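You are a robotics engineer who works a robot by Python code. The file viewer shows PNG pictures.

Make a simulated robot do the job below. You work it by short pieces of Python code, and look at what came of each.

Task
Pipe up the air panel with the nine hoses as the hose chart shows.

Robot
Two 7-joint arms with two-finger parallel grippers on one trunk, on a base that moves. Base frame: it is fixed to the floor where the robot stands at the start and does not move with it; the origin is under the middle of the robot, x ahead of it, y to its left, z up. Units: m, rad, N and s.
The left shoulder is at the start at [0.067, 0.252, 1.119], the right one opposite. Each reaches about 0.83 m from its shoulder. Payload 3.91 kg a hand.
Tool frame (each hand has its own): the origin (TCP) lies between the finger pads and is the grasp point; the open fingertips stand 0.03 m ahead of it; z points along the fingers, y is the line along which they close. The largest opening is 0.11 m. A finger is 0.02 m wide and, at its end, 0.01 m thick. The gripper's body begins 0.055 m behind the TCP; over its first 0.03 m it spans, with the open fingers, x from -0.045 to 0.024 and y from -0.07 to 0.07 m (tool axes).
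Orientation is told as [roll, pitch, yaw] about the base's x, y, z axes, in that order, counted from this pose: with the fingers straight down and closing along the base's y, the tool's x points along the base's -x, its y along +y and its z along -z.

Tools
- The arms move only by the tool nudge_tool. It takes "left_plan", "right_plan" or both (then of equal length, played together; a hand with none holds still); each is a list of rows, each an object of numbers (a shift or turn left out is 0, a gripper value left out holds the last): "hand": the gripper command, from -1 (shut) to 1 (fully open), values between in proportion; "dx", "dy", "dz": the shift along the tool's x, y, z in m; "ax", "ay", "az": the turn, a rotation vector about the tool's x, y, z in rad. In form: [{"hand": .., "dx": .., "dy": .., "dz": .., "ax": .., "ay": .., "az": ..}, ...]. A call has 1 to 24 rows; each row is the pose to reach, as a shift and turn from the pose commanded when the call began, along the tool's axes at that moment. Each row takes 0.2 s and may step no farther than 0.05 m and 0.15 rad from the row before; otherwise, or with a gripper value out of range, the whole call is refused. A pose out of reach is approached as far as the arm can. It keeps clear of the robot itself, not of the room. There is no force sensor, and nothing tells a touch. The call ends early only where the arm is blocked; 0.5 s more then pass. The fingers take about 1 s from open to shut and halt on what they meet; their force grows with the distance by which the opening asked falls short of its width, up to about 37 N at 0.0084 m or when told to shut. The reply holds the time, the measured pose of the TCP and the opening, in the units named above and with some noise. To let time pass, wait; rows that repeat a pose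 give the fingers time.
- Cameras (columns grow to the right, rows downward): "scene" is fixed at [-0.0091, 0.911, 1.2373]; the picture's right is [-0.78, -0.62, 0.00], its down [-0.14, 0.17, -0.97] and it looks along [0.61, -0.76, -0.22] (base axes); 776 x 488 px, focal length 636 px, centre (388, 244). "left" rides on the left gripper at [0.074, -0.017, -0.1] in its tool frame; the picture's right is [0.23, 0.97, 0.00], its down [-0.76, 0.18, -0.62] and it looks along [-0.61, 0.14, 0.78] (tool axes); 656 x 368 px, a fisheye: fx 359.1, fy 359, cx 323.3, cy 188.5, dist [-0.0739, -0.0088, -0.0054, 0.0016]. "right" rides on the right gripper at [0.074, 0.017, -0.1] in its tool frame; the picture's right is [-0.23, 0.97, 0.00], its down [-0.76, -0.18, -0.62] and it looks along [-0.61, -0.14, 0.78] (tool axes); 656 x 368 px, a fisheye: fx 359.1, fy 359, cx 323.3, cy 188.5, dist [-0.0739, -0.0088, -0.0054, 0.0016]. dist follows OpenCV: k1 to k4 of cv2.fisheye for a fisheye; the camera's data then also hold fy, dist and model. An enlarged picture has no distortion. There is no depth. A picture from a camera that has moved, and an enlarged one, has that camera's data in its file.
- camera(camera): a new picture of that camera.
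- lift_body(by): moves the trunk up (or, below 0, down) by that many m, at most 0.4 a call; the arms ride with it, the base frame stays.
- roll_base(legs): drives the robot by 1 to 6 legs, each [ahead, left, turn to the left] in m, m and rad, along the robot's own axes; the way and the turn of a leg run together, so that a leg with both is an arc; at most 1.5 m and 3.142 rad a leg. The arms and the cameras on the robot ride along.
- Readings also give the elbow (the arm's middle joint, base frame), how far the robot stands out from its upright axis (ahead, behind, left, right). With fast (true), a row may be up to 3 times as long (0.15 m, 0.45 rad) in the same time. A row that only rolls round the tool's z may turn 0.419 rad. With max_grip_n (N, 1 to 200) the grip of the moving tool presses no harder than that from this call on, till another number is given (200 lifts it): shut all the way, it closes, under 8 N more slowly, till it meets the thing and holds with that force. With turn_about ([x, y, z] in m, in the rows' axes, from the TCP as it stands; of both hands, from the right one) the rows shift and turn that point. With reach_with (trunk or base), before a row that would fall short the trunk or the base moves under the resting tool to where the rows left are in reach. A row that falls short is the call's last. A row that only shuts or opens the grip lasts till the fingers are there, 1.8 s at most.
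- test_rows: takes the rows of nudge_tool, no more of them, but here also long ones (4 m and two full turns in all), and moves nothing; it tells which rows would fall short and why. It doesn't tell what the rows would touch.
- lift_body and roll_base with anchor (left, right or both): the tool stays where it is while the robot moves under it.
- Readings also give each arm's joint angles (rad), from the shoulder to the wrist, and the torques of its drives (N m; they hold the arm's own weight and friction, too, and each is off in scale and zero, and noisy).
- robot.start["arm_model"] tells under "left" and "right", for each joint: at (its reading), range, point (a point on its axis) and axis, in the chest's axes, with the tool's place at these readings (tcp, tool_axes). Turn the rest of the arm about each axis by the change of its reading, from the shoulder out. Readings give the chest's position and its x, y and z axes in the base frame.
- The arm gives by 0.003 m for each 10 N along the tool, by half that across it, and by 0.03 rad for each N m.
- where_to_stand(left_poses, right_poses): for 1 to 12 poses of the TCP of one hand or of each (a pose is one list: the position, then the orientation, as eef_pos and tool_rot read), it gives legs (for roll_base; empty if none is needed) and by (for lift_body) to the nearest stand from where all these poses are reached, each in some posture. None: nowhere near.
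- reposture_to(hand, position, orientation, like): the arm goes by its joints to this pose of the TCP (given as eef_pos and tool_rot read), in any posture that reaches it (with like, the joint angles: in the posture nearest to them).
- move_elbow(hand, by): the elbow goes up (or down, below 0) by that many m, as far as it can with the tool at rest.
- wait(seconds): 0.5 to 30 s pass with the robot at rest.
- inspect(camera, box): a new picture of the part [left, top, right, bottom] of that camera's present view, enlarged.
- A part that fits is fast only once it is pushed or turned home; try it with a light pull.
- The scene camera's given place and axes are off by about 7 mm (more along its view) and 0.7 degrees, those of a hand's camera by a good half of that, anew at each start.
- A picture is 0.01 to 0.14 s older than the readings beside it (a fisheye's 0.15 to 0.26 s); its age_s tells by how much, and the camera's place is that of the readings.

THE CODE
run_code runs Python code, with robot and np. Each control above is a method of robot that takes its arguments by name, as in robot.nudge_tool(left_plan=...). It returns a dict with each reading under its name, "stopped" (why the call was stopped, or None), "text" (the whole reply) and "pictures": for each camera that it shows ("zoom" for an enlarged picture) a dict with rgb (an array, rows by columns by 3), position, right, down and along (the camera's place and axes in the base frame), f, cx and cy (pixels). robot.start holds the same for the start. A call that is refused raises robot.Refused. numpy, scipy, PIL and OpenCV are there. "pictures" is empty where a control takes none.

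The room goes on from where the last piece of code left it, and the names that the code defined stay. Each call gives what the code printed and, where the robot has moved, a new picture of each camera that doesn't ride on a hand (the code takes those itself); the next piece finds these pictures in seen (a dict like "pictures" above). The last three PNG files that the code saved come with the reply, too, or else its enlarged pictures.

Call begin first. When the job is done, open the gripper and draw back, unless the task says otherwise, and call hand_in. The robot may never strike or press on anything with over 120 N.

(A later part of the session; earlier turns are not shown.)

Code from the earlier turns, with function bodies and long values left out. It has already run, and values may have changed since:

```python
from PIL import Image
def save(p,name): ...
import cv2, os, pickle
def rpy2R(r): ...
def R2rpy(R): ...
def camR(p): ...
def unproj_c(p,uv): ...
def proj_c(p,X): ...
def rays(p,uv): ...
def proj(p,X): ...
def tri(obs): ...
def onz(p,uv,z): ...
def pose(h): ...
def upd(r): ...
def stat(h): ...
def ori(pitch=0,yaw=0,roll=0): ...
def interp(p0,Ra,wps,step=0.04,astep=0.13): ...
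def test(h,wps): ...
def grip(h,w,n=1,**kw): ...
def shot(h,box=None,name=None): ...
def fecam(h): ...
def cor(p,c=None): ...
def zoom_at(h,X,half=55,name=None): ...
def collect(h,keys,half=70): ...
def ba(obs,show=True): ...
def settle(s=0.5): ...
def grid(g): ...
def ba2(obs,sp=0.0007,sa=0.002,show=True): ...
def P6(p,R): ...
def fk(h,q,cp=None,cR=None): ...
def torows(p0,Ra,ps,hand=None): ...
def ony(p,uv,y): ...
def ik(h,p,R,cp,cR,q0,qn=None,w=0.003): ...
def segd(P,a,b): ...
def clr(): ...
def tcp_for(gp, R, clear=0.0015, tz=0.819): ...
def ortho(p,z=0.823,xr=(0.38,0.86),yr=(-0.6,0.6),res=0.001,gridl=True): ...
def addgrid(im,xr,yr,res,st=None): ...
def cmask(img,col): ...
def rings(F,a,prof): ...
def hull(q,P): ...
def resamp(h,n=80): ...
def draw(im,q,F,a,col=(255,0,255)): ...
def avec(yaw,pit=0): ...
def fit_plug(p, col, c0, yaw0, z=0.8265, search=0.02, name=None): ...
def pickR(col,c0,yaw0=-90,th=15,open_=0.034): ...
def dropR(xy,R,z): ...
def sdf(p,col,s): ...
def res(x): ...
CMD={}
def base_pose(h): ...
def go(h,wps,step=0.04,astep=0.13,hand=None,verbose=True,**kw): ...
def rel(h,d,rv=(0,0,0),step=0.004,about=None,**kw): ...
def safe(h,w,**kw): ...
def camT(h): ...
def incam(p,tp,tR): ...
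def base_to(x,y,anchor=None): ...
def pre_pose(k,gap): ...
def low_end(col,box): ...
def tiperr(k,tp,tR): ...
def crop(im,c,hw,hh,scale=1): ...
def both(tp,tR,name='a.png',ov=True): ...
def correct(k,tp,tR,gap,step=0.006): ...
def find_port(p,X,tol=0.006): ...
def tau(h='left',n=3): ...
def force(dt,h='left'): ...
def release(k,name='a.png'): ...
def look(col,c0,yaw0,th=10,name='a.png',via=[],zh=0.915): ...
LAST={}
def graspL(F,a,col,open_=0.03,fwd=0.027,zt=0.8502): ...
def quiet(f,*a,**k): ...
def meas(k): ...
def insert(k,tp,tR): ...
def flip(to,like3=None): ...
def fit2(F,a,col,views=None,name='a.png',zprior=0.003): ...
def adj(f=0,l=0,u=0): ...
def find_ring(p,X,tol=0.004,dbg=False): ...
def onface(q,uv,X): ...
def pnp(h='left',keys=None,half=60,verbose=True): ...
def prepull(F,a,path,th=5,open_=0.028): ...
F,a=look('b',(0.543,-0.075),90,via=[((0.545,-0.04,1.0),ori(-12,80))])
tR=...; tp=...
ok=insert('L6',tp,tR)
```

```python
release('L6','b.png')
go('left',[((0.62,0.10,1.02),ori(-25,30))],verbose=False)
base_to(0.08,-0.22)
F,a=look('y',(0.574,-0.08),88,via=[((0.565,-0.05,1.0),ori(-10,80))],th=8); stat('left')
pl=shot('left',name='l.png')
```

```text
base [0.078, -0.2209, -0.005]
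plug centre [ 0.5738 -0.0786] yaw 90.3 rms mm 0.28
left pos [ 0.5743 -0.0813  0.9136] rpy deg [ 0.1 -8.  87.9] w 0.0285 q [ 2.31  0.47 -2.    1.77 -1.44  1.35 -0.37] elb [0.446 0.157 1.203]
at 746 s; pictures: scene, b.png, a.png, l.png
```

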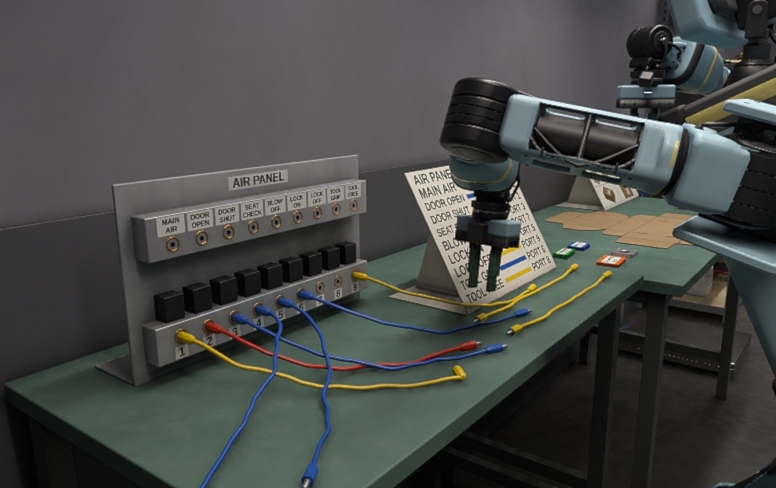

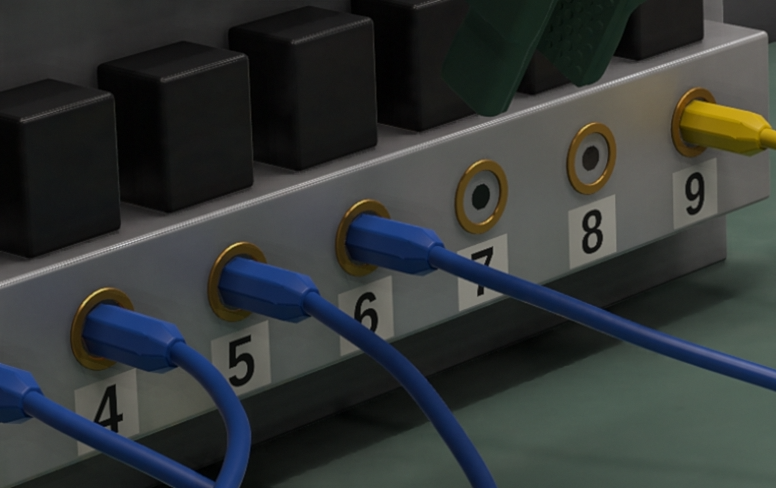

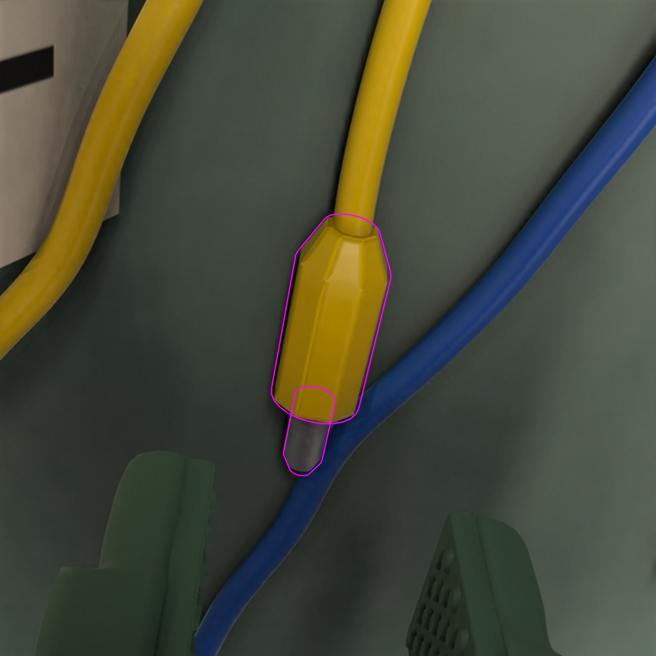

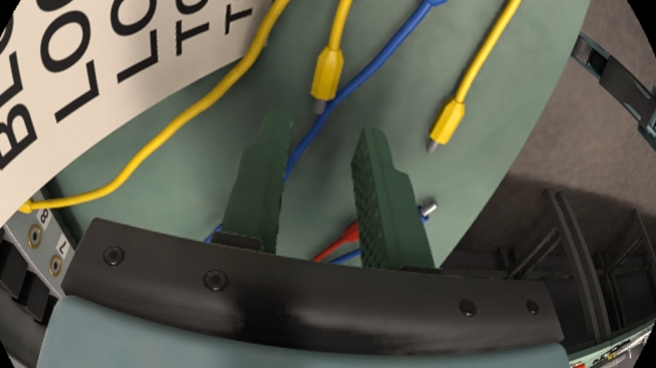

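```python
gp=onz(cor(LAST['z']),[(368,95)],0.822)[0]; print(gp)
R=ori(-5,91); T=tcp_for(gp,R,0.0005); print(T)
grip('left',0.02)
if safe('left',[(T+[0,0,0.025],R)],step=0.02,verbose=False) and go('left',[(T,R)],step=0.009):
    print(grip('left',0,max_grip_n=12))
    w=[(T+[0,0,0.025],R),((0.585,-0.06,T[2]+0.03),ori(-5,75)),((0.62,-0.01,T[2]+0.03),ori(-5,52)),((0.648,0.015,T[2]+0.025),ori(-5,45))]
    safe('left',w,step=0.012,astep=0.08); settle()
    pl=shot('left',name='l.png'); shot('scene',[300,240,560,400],'a.png')
```

```text
[ 0.5754 -0.1132  0.822 ]
[ 0.5754 -0.1157  0.8503]
left pos [ 0.5772 -0.1171  0.8509] rpy deg [ 0.2 -4.8 91. ] w 0.0203 q [ 2.17  0.38 -2.02  1.68 -1.51  1.24 -0.28] elb [0.462 0.13  1.162]
0.0055
left pos [0.6483 0.014  0.8756] rpy deg [ 0.1 -5.2 45. ] w 0.0055 q [ 2.19  0.63 -2.01  1.55 -1.53  1.23 -1.45] elb [0.426 0.206 1.166]
at 755 s; pictures: scene, l.png, a.png
```

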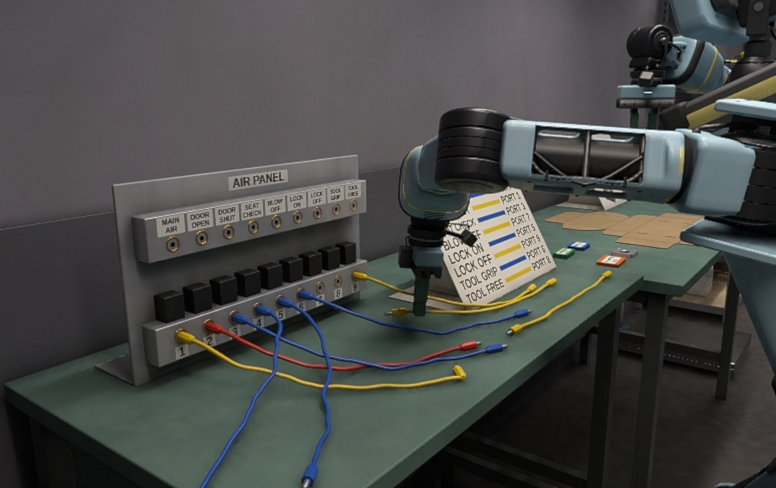

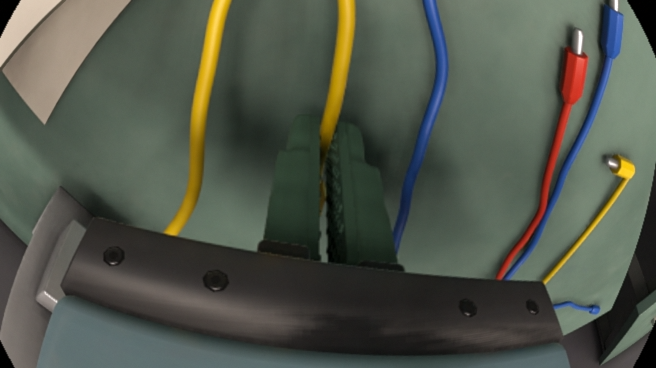

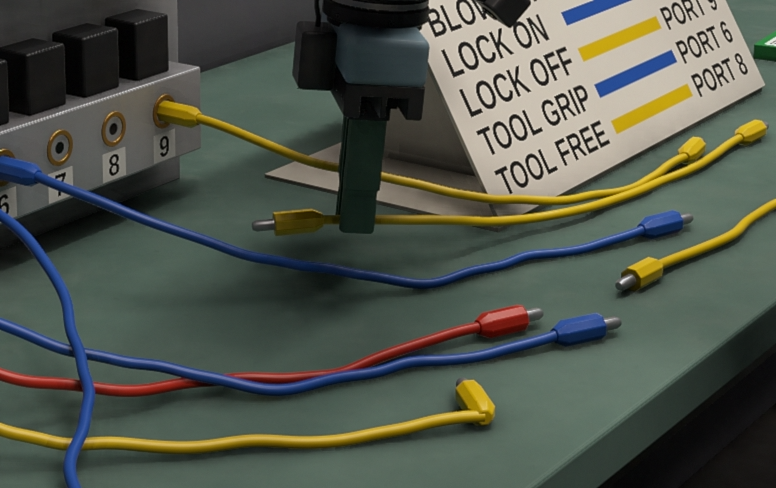

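```python
p,R=CMD['left']; go('left',[((p[0]+0.003,p[1],T[2]+0.003),R)],step=0.008,verbose=False); grip('left',0.026)
go('left',[((p[0],p[1],0.90),R)],step=0.02,verbose=False)
F,a=look('y',(0.676,0.04),45); F2,a2=fit2(F,a,'y',name='b.png')
```

```text
plug centre [0.6766 0.0467] yaw 55.2 rms mm 0.34
3D centre [0.6767 0.0468 0.8257] yaw 55.3 pitch -0.9 off 0.3 rms 1.21
at 759 s; pictures: scene, a.png, b.png
```

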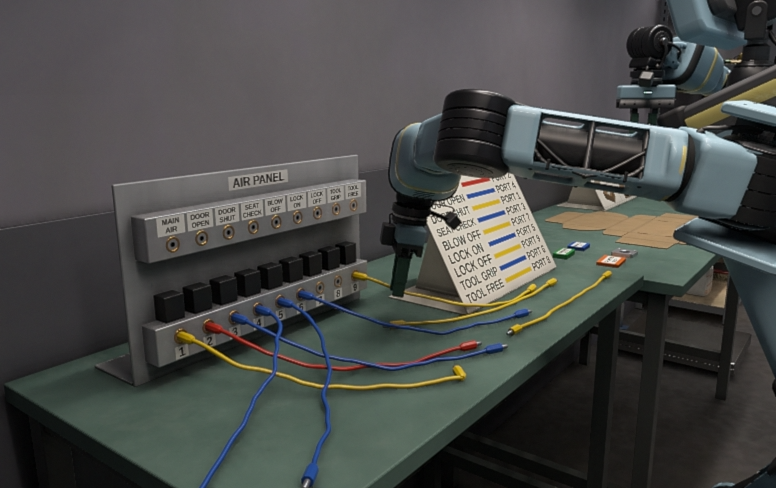

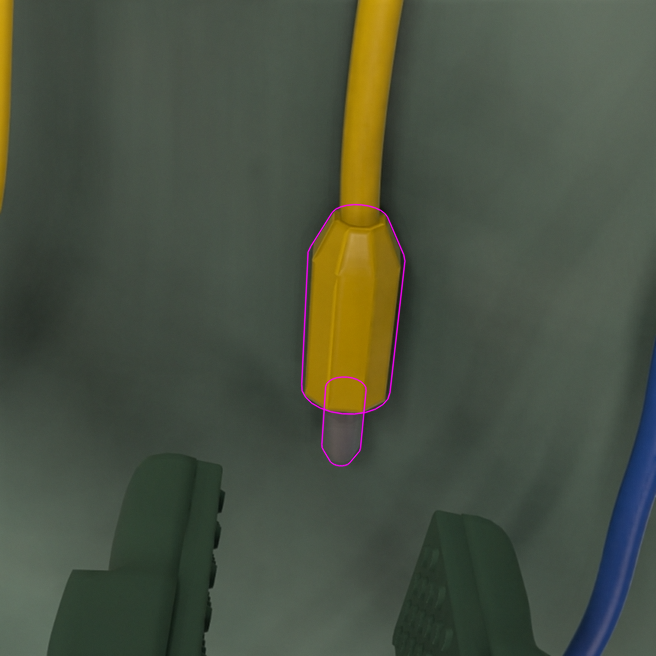

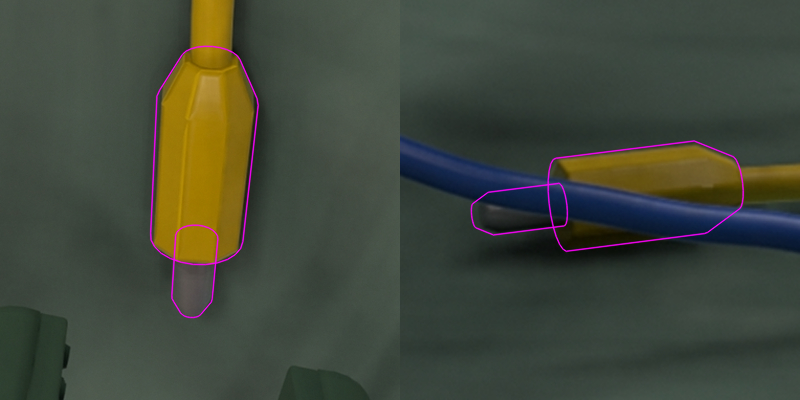

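```python
if graspL(F,a,'y',open_=0.026,fwd=0.0275):
    p,R=CMD['left']; T,Rp=pre_pose('L8',0.04)
    w=[(p+[0,0,0.035],R),((0.69,0.06,0.912),ori(-30,25)),(T,Rp)]
    if safe('left',w,step=0.018,astep=0.07):
        base_to(0.10,-0.15,'left')
        settle(); tp,tR=pnp(); e,an=tiperr('L8',tp,tR); z,zs=both(tp,tR)
```

```text
width 0.0125
left pos [0.6677 0.0343 0.851 ] rpy deg [  0.1 -30.1  54.9] w 0.0125 q [ 2.23  0.49 -2.2   1.6  -1.9   1.29 -0.96] elb [0.448 0.168 1.169]
left pos [0.7241 0.0618 0.9145] rpy deg [ -0.2 -30.    1.8] w 0.0124 q [ 2.33  0.75 -2.13  1.61 -1.85  0.88 -2.09] elb [0.403 0.243 1.182]
base [0.1025, -0.144, 0.007]
pnp ['L9', 'L6', 'L5', 'L4', 'L3'] corr mm [-0.5 -0.6 -0.6] mrad [0.1 0.5 0.6] rms sigma 0.27
tip rel port mm (along,left,up) [-38.47  -0.83  -0.21] dir deg (left,up) [ 0.36 -0.01]
at 769 s; pictures: scene, a.png
```

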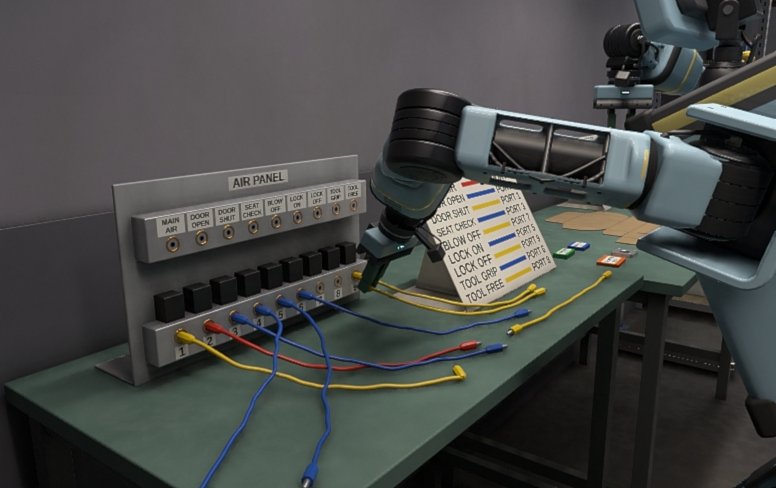

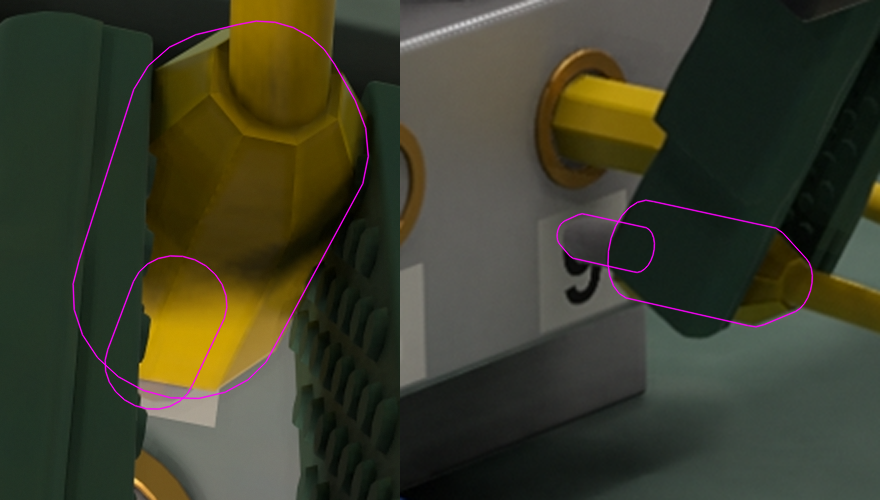

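```python
adj(-1.0,0.2,-0.3)
ok=insert('L8',tp,tR); print(ok)
if ok:
    release('L8','b.png')
    go('left',[((0.62,0.05,1.02),ori(-25,30))],verbose=False)
    base_to(0.05,-0.22)
    F,a=look('y',(0.488,-0.06),90,via=[((0.50,-0.04,1.0),ori(-10,80))]); stat('left')
```

```text
pnp ['L9', 'L6', 'L5', 'L4', 'L3'] corr mm [-0.6  0.  -1. ] mrad [-1.4  0.5 -0.1] rms sigma 0.21
tip rel port mm (along,left,up) [-5.97  0.18 -0.19] dir deg (left,up) [0.36 0.  ]
push 2.5/-0N 5.0/3N 8.4/4N 9.2/7N 10.0/8N 10.7/10N 14.2/7N 14.7/12N 14.7/13N 14.7/18N lat [-0.1 -0.5] [18.3 -2.   0.2]
pull 14.7/3N 14.7/-0N 14.7/-3N 14.7/-7N
True
base [0.0468, -0.228, -0.006]
plug centre [ 0.4958 -0.0643] yaw 87.4 rms mm 0.27
left pos [ 0.4871 -0.0582  0.9141] rpy deg [  0.2 -10.1  89.8] w 0.0283 q [ 2.35  0.57 -2.03  2.   -1.48  1.38 -0.21] elb [0.398 0.183 1.21 ]
at 805 s; pictures: scene, b.png, a.png
```

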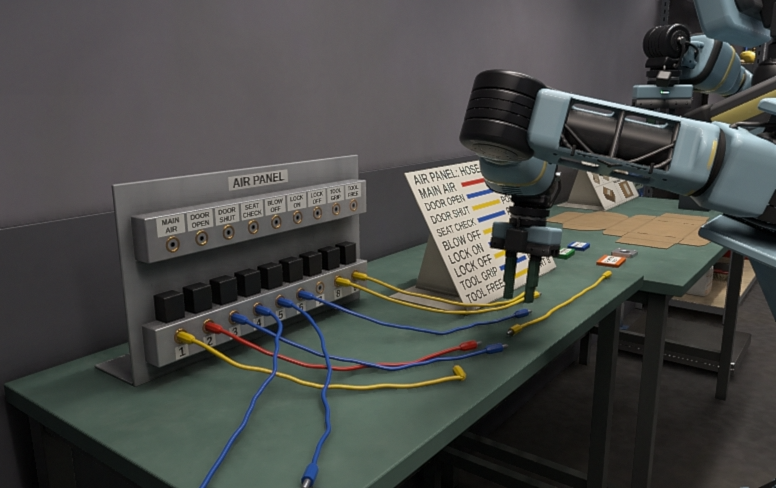

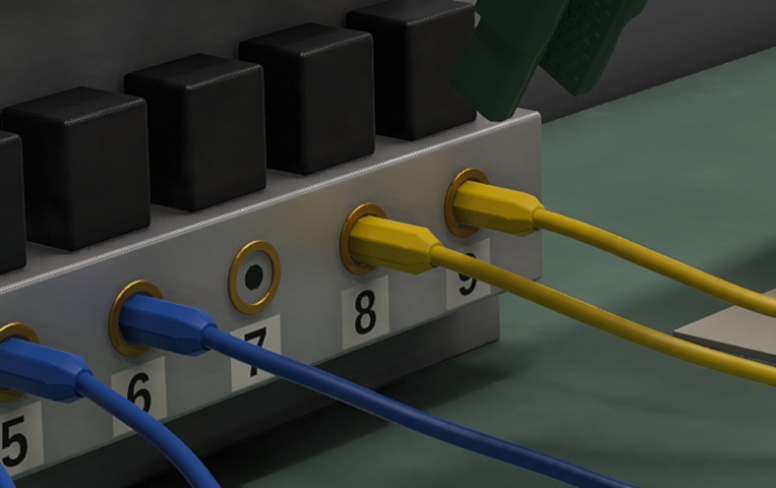

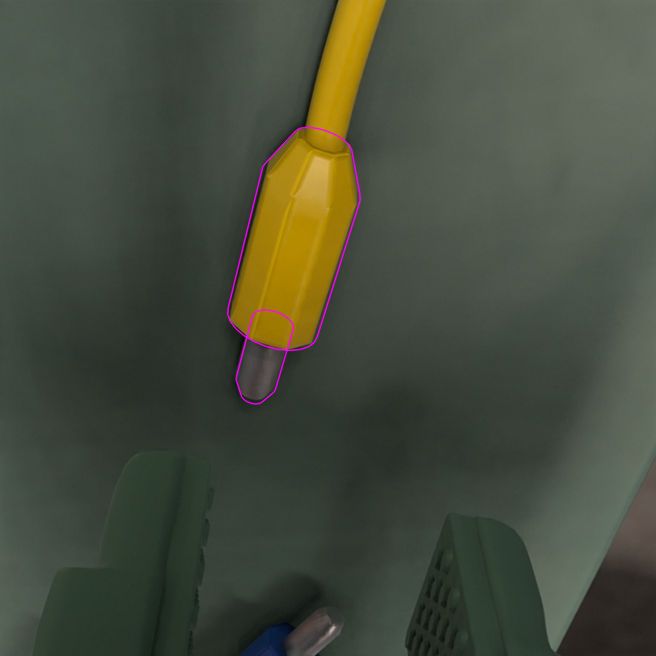

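```python
if graspL(F,a,'y',open_=0.028,fwd=0.0275):
    p,R=CMD['left']; T,Rp=pre_pose('L7',0.04)
    w=[(p+[0,0,0.04],R),((0.52,0.0,0.915),ori(-30,70)),((0.58,0.07,0.925),ori(-30,45)),((0.65,0.105,0.93),ori(-30,18)),(T,Rp)]
    if safe('left',w,step=0.018,astep=0.07):
        base_to(0.10,-0.11,'left')
        settle(); tp,tR=pnp(); e,an=tiperr('L7',tp,tR); z,zs=both(tp,tR)
```

```text
width 0.0125
left pos [ 0.4953 -0.0778  0.8508] rpy deg [  0.1 -30.   87.3] w 0.0125 q [ 2.23  0.25 -2.17  1.8  -1.57  1.52 -0.11] elb [0.438 0.082 1.178]
left pos [0.721  0.1112 0.9149] rpy deg [  0.1 -30.2   1.8] w 0.0125 q [ 2.27  0.79 -2.09  1.44 -1.76  0.84 -2.33] elb [0.363 0.242 1.172]
base [0.1, -0.1071, 0.001]
pnp ['L9', 'L5', 'L4', 'L3'] corr mm [-0.2  0.4 -0.3] mrad [ 0.4  0.3 -0.1] rms sigma 0.11
tip rel port mm (along,left,up) [-40.22  -0.69  -0.31] dir deg (left,up) [0.12 0.12]
at 818 s; pictures: scene, a.png
```

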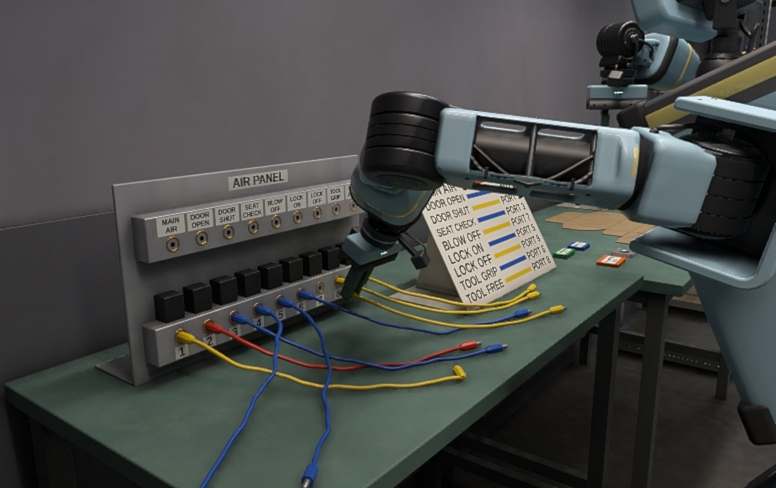

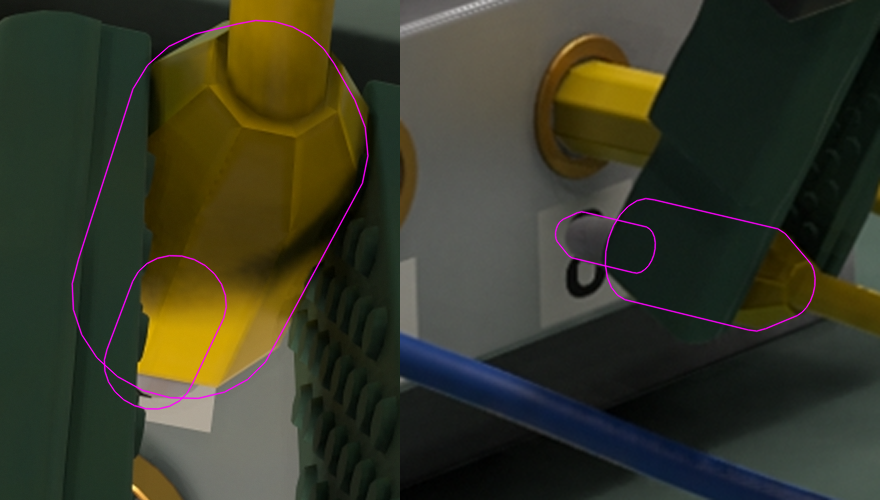

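```python
adj(-2.0,0.1,-0.4)
ok=insert('L7',tp,tR); print(ok)
if ok:
    release('L7','b.png'); os.remove('a.png')
    go('left',[((0.60,0.10,1.05),ori(-15,10))],verbose=False)
    base_to(0.05,-0.08)
    safe('left',[((0.50,0.14,1.15),ori(25,0))]); settle()
    pm=shot('left',name='l.png'); Image.fromarray(ortho(pm,0.826,(0.38,0.84),(-0.4,0.6))).save('a.png')
```

```text
pnp ['L8', 'L9', 'L5', 'L4', 'L3'] corr mm [-1.4  0.7 -0.3] mrad [-0.3  0.4  1.1] rms sigma 0.15
tip rel port mm (along,left,up) [-6.33  0.2   0.13] dir deg (left,up) [0.14 0.08]
push 2.7/2N 5.2/4N 8.5/6N 9.1/8N 10.0/10N 13.0/9N 14.3/8N 14.3/12N 14.4/17N 14.4/19N lat [-0.3 -0.6] [18.7 -1.3  0. ]
pull 14.4/4N 14.4/-0N 14.4/-2N 14.4/-5N
True
base [0.0519, -0.0813, -0.001]
left pos [0.5018 0.1387 1.15  ] rpy deg [ 0.4 24.9 -0.1] w 0.0282 q [ 2.57  0.64 -1.8   1.52 -0.81  1.97 -2.2 ] elb [0.36  0.349 1.274]
at 853 s; pictures: scene, b.png, l.png, a.png
```

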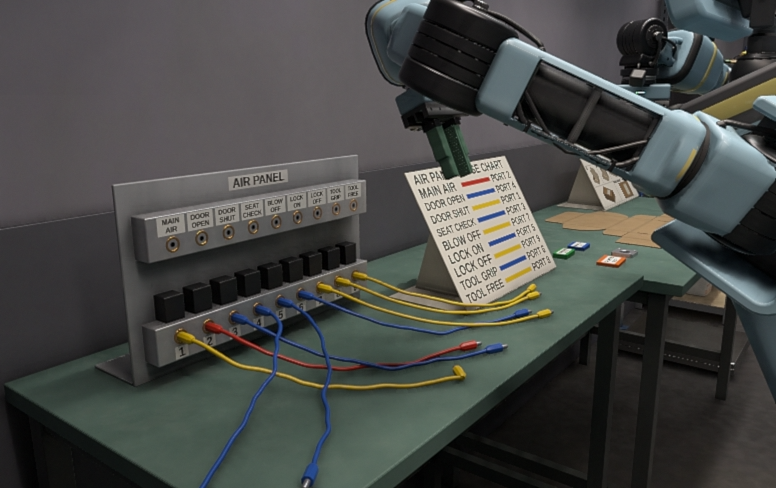

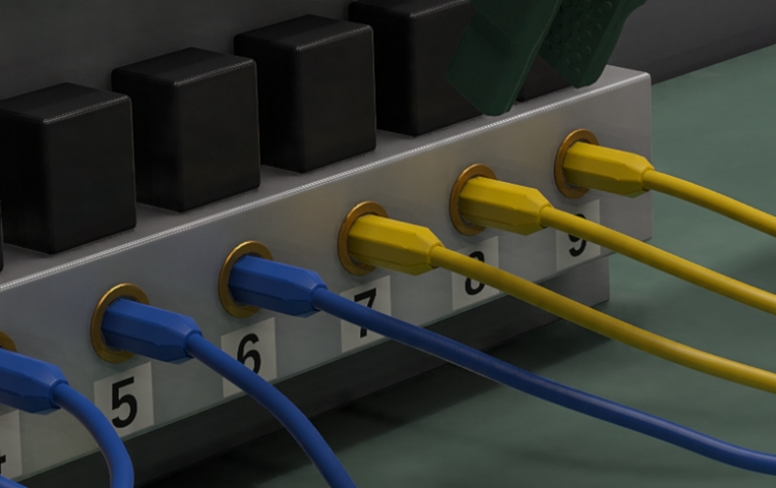

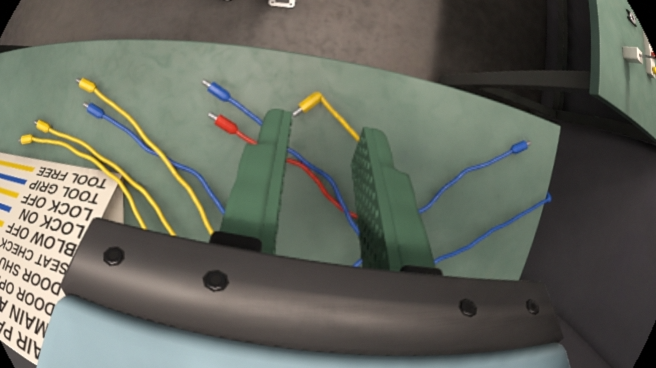

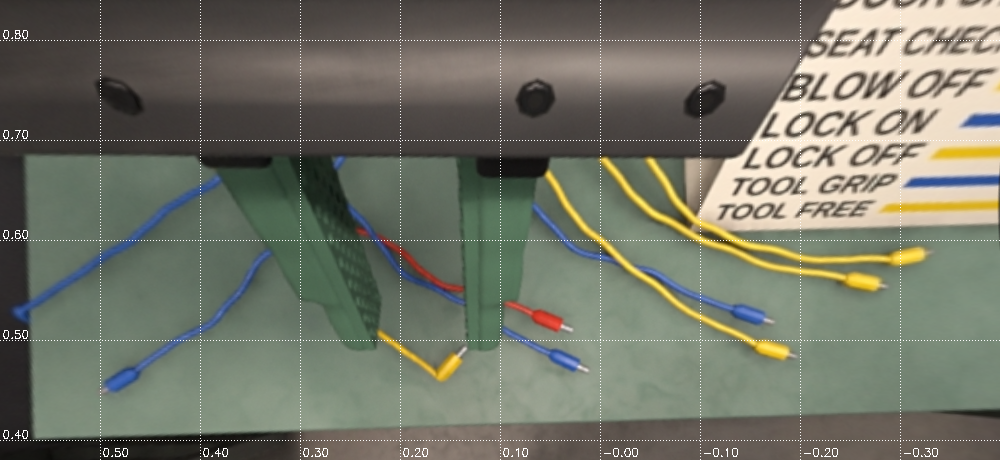

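```python
go('left',[((0.58,0.12,1.12),ori(-15,-10))],verbose=False); flip(True)
go('left',[((0.55,0.05,1.08),ori(-12,-60))],verbose=False)
base_to(0.07,-0.27)
F,a=look('y',(0.58,-0.305),-82,via=[((0.55,-0.25,1.0),ori(-10,-80))]); stat('left')
pl=shot('left',name='l.png')
```

```text
left pos [0.5787 0.1196 1.1178] rpy deg [  0.5 -15.1 -10.1] w 0.0282 q [ 2.53  0.74 -1.72  1.78  1.76 -1.51  0.85] elb [0.348 0.376 1.255]
base [0.065, -0.2625, 0.002]
plug centre [ 0.5844 -0.3021] yaw -78.8 rms mm 0.29
left pos [ 0.5788 -0.3059  0.9141] rpy deg [  0.1 -10.  -82.1] w 0.0282 q [ 2.12  0.16 -1.76  1.48  1.68 -1.23 -0.14] elb [0.466 0.011 1.15 ]
at 867 s; pictures: scene, a.png, l.png
```

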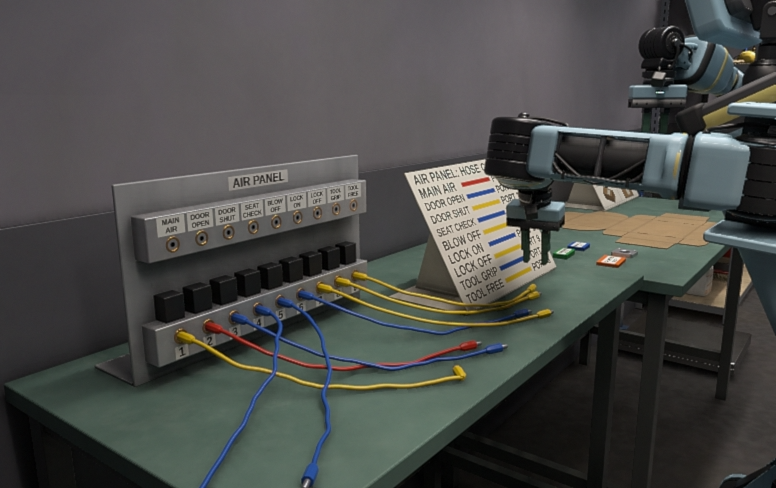

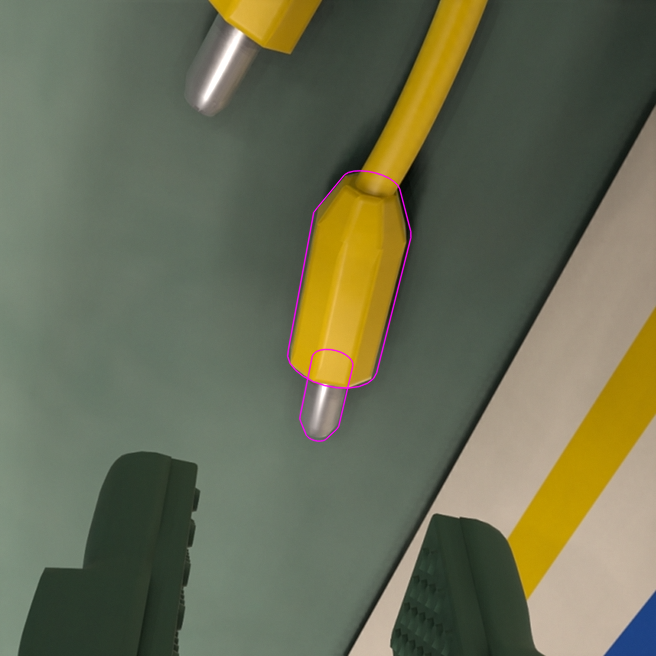

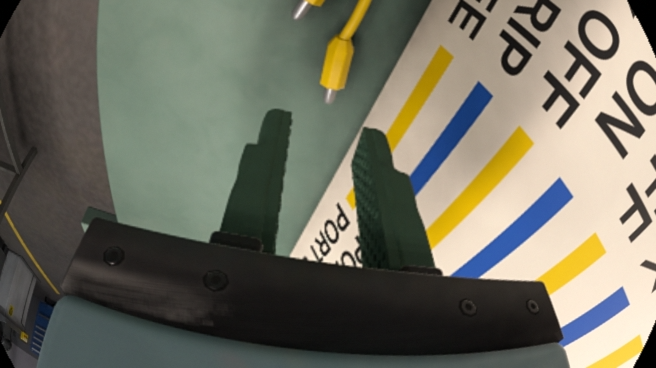

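```python
if graspL(F,a,'y',open_=0.022,fwd=0.028):
    p,R=CMD['left']; T,Rp=pre_pose('U7',0.05)
    w=[(p+[-0.008,0.004,0.03],R),((0.555,-0.25,0.93),ori(-30,-82)),((0.54,-0.16,1.02),ori(-30,-75)),((0.56,-0.04,1.08),ori(-30,-45)),((0.63,0.07,1.08),ori(-30,-15)),(T,Rp)]
    if safe('left',w,step=0.015,astep=0.06):
        base_to(0.10,-0.14,'left')
        settle(); tp,tR=pnp(); e,an=tiperr('U7',tp,tR); z,zs=both(tp,tR)
```

```text
width 0.0124
left pos [ 0.5819 -0.2873  0.8506] rpy deg [ -0.3 -30.1 -78.8] w 0.0124 q [ 1.9   0.39 -1.73  1.63  1.5  -0.84 -0.14] elb [0.445 0.083 1.084]
left pos [0.711  0.1105 1.0552] rpy deg [  0.3 -30.    1.5] w 0.0124 q [ 2.31  0.96 -1.69  1.52  1.41 -1.24  0.61] elb [0.34  0.243 1.182]
base [0.1018, -0.1394, -0.004]
pnp ['U8', 'U9', 'U5', 'U4', 'L7', 'L8'] corr mm [-0.6 -0.8 -0.6] mrad [-0.7  0.5 -0.6] rms sigma 0.21
tip rel port mm (along,left,up) [-50.17   0.14  -0.56] dir deg (left,up) [-0.17 -0.25]
at 884 s; pictures: scene, a.png
```

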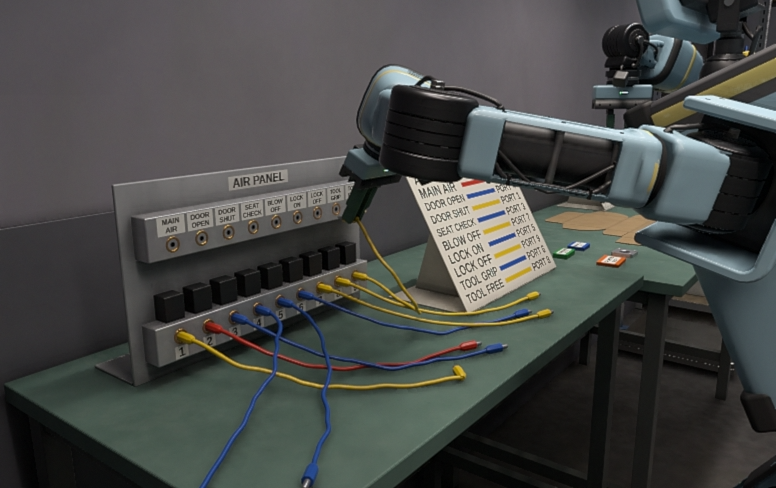

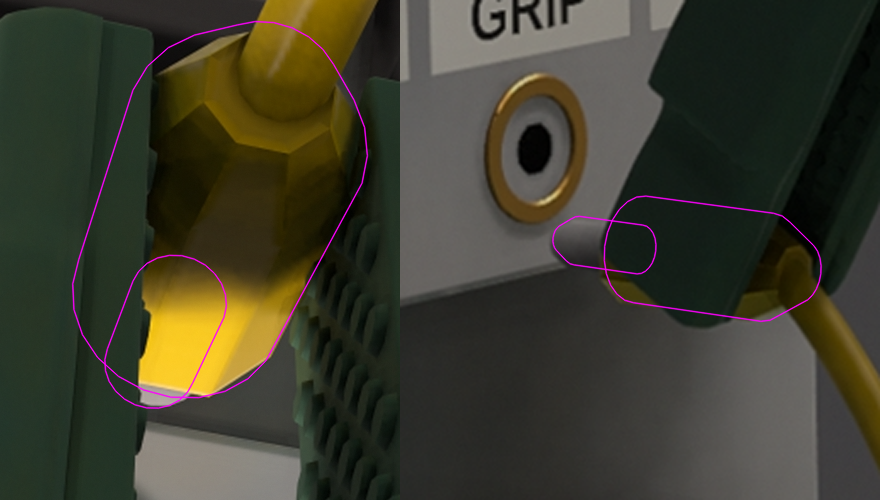

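```python
adj(0,0,-0.3)
ok=insert('U7',tp,tR); print(ok)
if ok:
    release('U7','a.png'); shot('scene',[250,170,570,370],'b.png')
```

```text
pnp ['U8', 'U9', 'U5', 'U4', 'U3', 'L6', 'L5'] corr mm [ 0.4  0.1 -0.3] mrad [-0.3  1.8  0.5] rms sigma 0.22
tip rel port mm (along,left,up) [-5.7   0.06 -0.53] dir deg (left,up) [-0.13 -0.3 ]
push 2.4/0N 4.9/3N 8.1/4N 9.1/7N 9.7/8N 12.4/7N 14.4/7N 14.4/11N 14.4/15N 14.4/19N lat [-0.4 -0.4] [18.6 -0.8  3.1]
pull 14.4/3N 14.4/0N 14.4/-2N 14.4/-5N
True
at 914 s; pictures: scene, a.png, b.png
```

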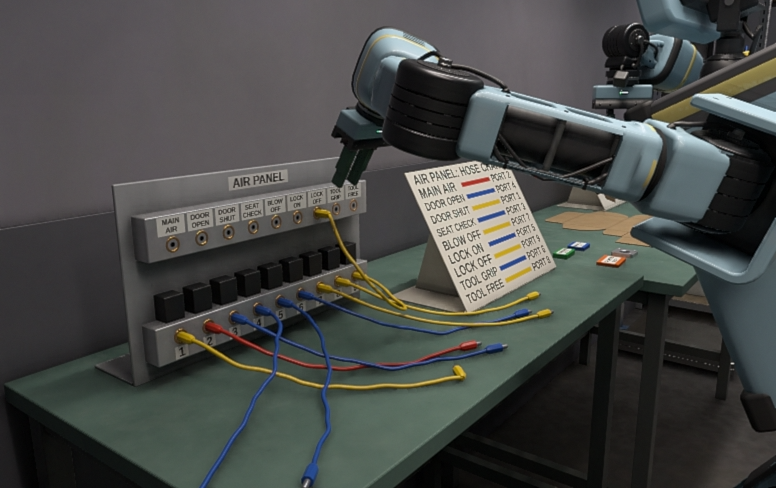

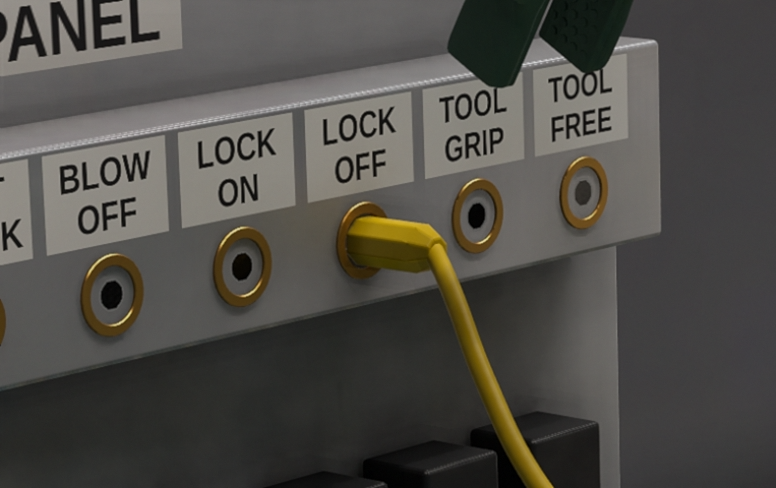

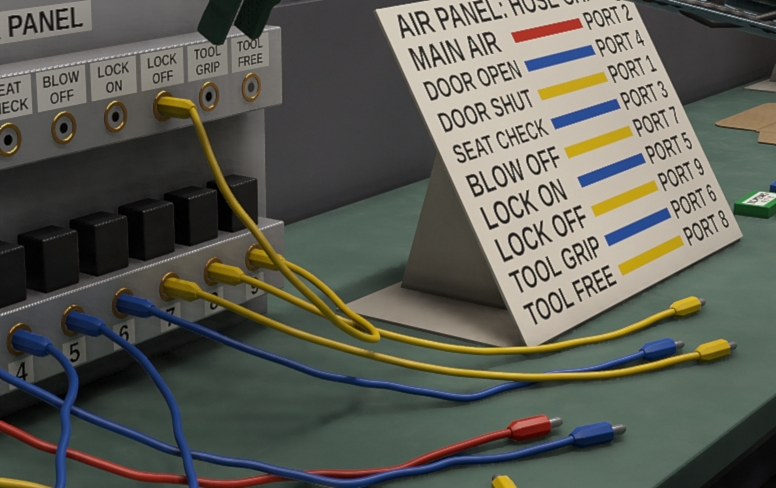

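```python
go('left',[((0.58,0.05,1.12),ori(-15,-50))],verbose=False)
base_to(0.07,-0.27)
F,a=look('y',(0.558,-0.26),-98,via=[((0.54,-0.22,1.0),ori(-10,-90))]); stat('left')
```

```text
base [0.0739, -0.2722, -0.0]
plug centre [ 0.5595 -0.2554] yaw -99.4 rms mm 0.25
left pos [ 0.5569 -0.262   0.9158] rpy deg [  0.2 -10.  -98. ] w 0.0283 q [ 2.03  0.34 -1.66  1.66  1.62 -1.32 -0.39] elb [0.458 0.062 1.128]
at 921 s; pictures: scene, a.png
```

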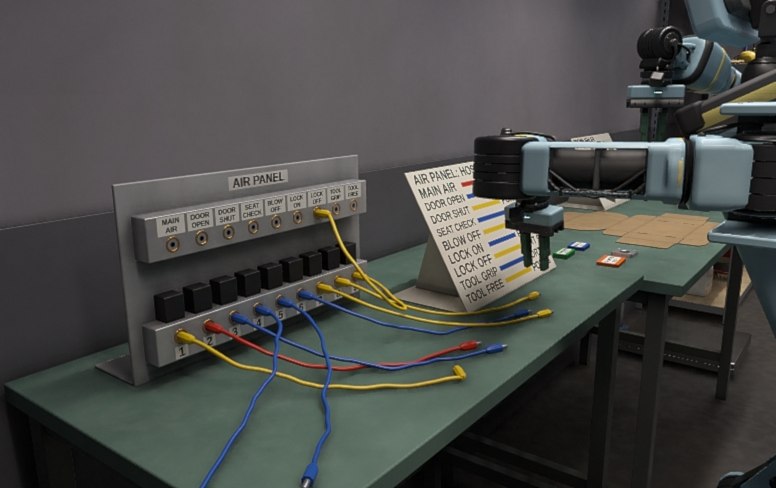

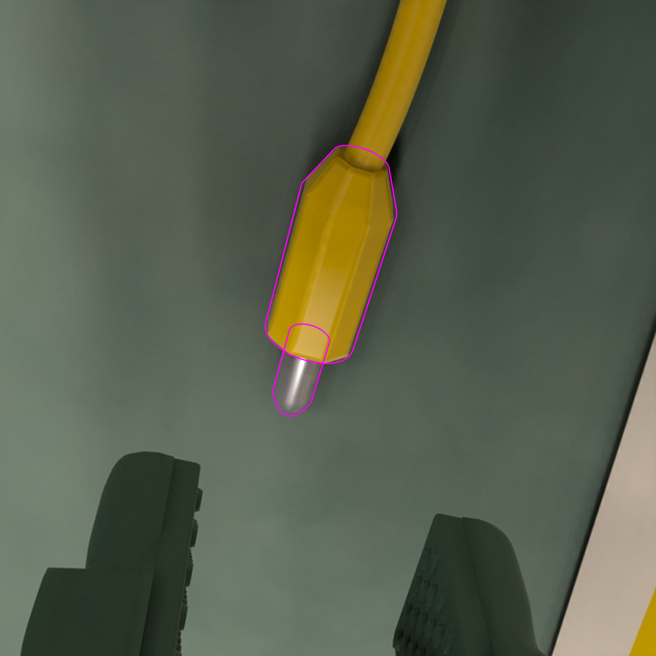

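```python
if graspL(F,a,'y',open_=0.028,fwd=0.028):
    p,R=CMD['left']; T,Rp=pre_pose('U9',0.05)
    w=[(p+[-0.008,0.004,0.03],R),((0.53,-0.20,0.93),ori(-30,-90)),((0.52,-0.12,1.0),ori(-30,-70)),((0.56,-0.03,1.06),ori(-30,-35)),((0.63,0.02,1.07),ori(-30,-10)),(T,Rp)]
    if safe('left',w,step=0.015,astep=0.06):
        base_to(0.11,-0.19,'left')
        settle(); tp,tR=pnp(); e,an=tiperr('U9',tp,tR); z,zs=both(tp,tR)
```

```text
width 0.0123
left pos [ 0.5628 -0.2412  0.8513] rpy deg [  0.  -30.  -99.6] w 0.0123 q [ 1.78  0.52 -1.58  1.66  1.66 -1.03 -0.7 ] elb [0.429 0.121 1.062]
left pos [0.7135 0.011  1.0539] rpy deg [  0.2 -30.1   1.5] w 0.0124 q [ 2.17  0.82 -1.52  1.59  1.28 -1.36  0.83] elb [0.382 0.198 1.17 ]
base [0.1104, -0.1942, 0.001]
pnp ['U7', 'U6', 'U5', 'L9', 'L8', 'L7', 'L6'] corr mm [-0.4  0.7 -0.3] mrad [-0.4  2.2 -0.7] rms sigma 0.26
tip rel port mm (along,left,up) [-49.76   0.84   0.09] dir deg (left,up) [-0.08 -0.24]
at 937 s; pictures: scene, a.png
```

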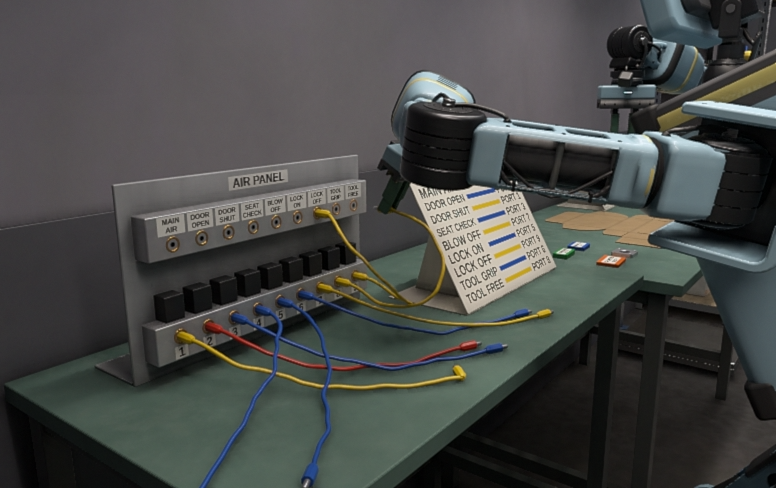

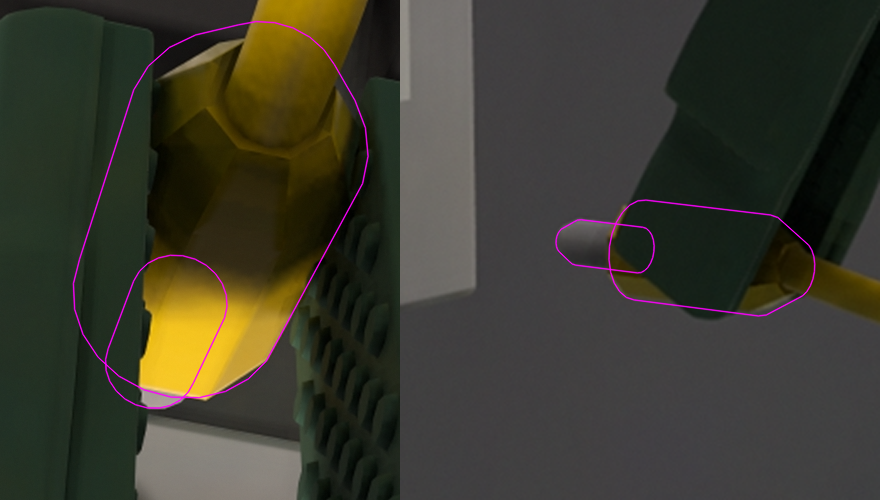

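```python
ok=insert('U9',tp,tR); print(ok)
if ok:
    release('U9','b.png')
    go('left',[((0.56,0.0,1.12),ori(-15,-50))],verbose=False)
    base_to(0.04,-0.24)
    F,a=look('y',(0.49,-0.172),-105,via=[((0.49,-0.15,1.0),ori(-10,-95))]); stat('left')
```

```text
pnp ['U7', 'U6', 'U5', 'L8', 'L7', 'L6', 'U4'] corr mm [ 0.8 -0.4 -0.1] mrad [-0.1  2.4 -0.5] rms sigma 0.34
tip rel port mm (along,left,up) [-6.68 -0.74 -0.38] dir deg (left,up) [-0.07 -0.24]
tip rel port mm (along,left,up) [-4.69 -0.93 -0.02] dir deg (left,up) [-0.09 -0.24]
tip rel port mm (along,left,up) [-3.95 -0.26 -0.24] dir deg (left,up) [-0.07 -0.24]
push 2.0/1N 4.8/4N 7.8/4N 8.9/7N 9.4/8N 12.1/8N 14.0/8N 13.9/11N 14.2/13N 14.1/18N lat [-0.2 -0.2] [17.7  0.7  1.3]
pull 14.0/4N 14.2/0N 14.2/-2N 14.0/-4N
True
base [0.0381, -0.238, 0.001]
plug centre [ 0.4923 -0.1685] yaw -105.6 rms mm 0.29
left pos [ 0.4921 -0.1698  0.9134] rpy deg [  -0.2  -10.  -104.9] w 0.0286 q [ 1.92  0.52 -1.52  1.87  1.54 -1.44 -0.49] elb [0.403 0.155 1.098]
at 977 s; pictures: scene, b.png, a.png
```

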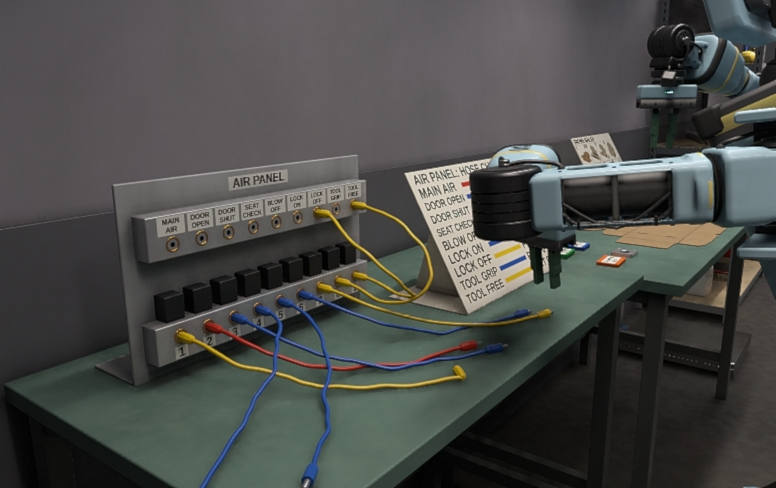

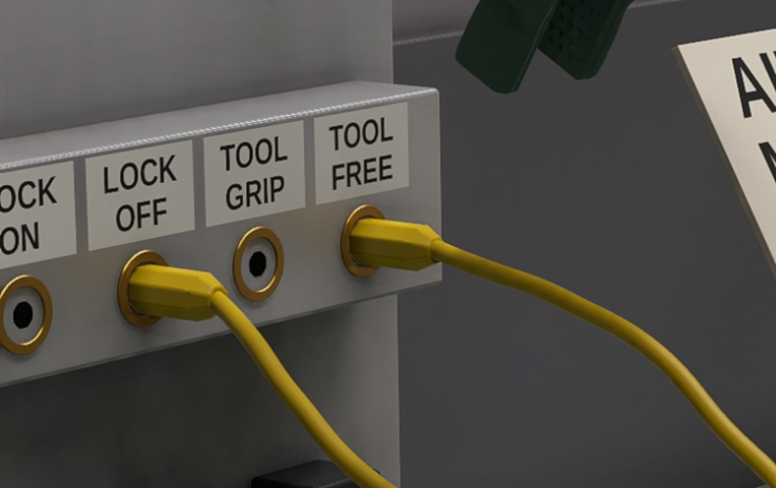

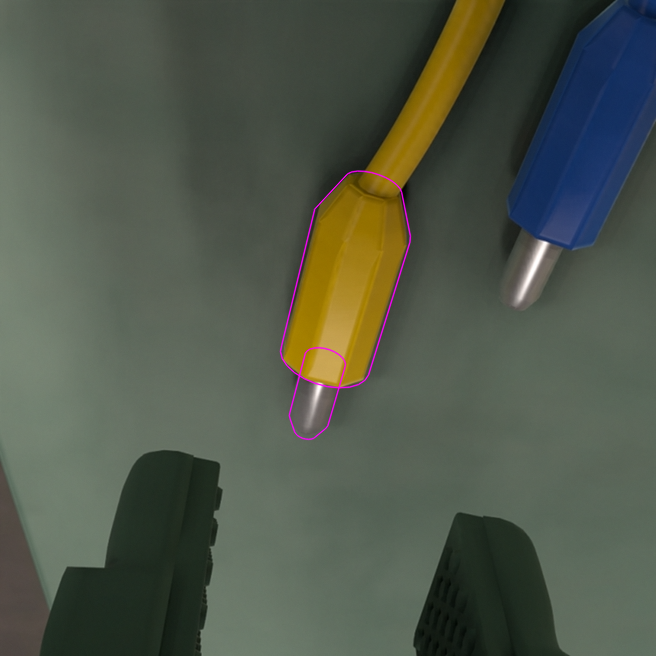

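```python
if graspL(F,a,'y',open_=0.022,fwd=0.028):
    p,R=CMD['left']; T,Rp=pre_pose('U5',0.05)
    w=[(p+[0,0.004,0.03],R),((0.485,-0.11,0.93),ori(-30,-90)),((0.49,-0.03,1.0),ori(-30,-65)),((0.54,0.08,1.06),ori(-30,-30)),((0.63,0.18,1.07),ori(-30,-5)),(T,Rp)]
    if safe('left',w,step=0.015,astep=0.06):
        base_to(0.09,-0.04,'left')
        settle(); tp,tR=pnp(); e,an=tiperr('U5',tp,tR); z,zs=both(tp,tR)
```

```text
width 0.0124
left pos [ 0.4961 -0.1535  0.8509] rpy deg [   0.1  -30.  -105.5] w 0.0124 q [ 1.67  0.67 -1.44  1.81  1.63 -1.15 -0.81] elb [0.364 0.2   1.038]
left pos [0.7089 0.2105 1.0536] rpy deg [  0.2 -29.8   1.6] w 0.0124 q [ 2.03  0.94 -1.28  1.26  1.3  -1.34  0.33] elb [0.32  0.27  1.144]
base [0.09, -0.0389, 0.0]
pnp ['U6', 'U3', 'U8', 'U2', 'L5'] corr mm [-0.2 -0.4  0.6] mrad [ 0.2  0.8 -1. ] rms sigma 0.40
tip rel port mm (along,left,up) [-49.61  -0.4   -0.54] dir deg (left,up) [-0.09 -0.28]
at 996 s; pictures: scene, a.png
```

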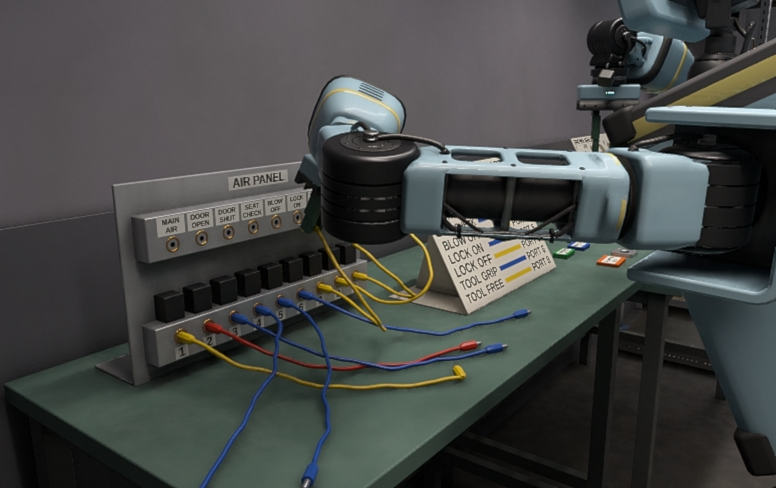

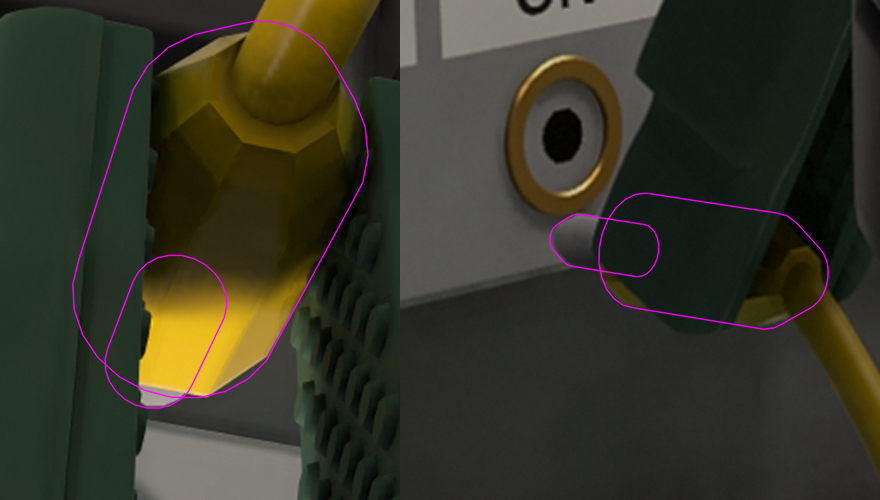

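```python
ok=insert('U5',tp,tR); print(ok)
if ok:
    release('U5','b.png')
    go('left',[((0.56,0.15,1.12),ori(-15,-50))],verbose=False)
    base_to(0.04,-0.22)
    r=upd(robot.move_elbow(hand='left',by=0.05)); CMD.clear()
    F,a=look('b',(0.527,-0.148),-108,via=[((0.51,-0.13,1.0),ori(-10,-95))]); stat('left')
```

```text
pnp ['U6', 'U3', 'U8', 'U2', 'U1', 'L4'] corr mm [-0.8 -0.1 -0. ] mrad [-1.   0.9 -1.2] rms sigma 0.50
tip rel port mm (along,left,up) [-5.91  0.1  -0.48] dir deg (left,up) [-0.09 -0.23]
push 2.7/-0N 4.6/3N 8.2/3N 9.1/7N 9.8/8N 12.5/7N 14.3/7N 14.5/12N 14.5/15N 14.5/19N lat [-0.2 -0.2] [18.9 -2.9  1. ]
pull 14.5/2N 14.5/-2N 14.5/-4N
True
base [0.041, -0.222, 0.002]
plug centre [ 0.5274 -0.1426] yaw -108.8 rms mm 0.34
left pos [ 0.5268 -0.148   0.9147] rpy deg [   0.1   -9.7 -107.9] w 0.0283 q [ 2.02  0.49 -1.64  1.74  1.64 -1.35 -0.64] elb [0.412 0.166 1.129]
at 1033 s; pictures: scene, b.png, a.png
```

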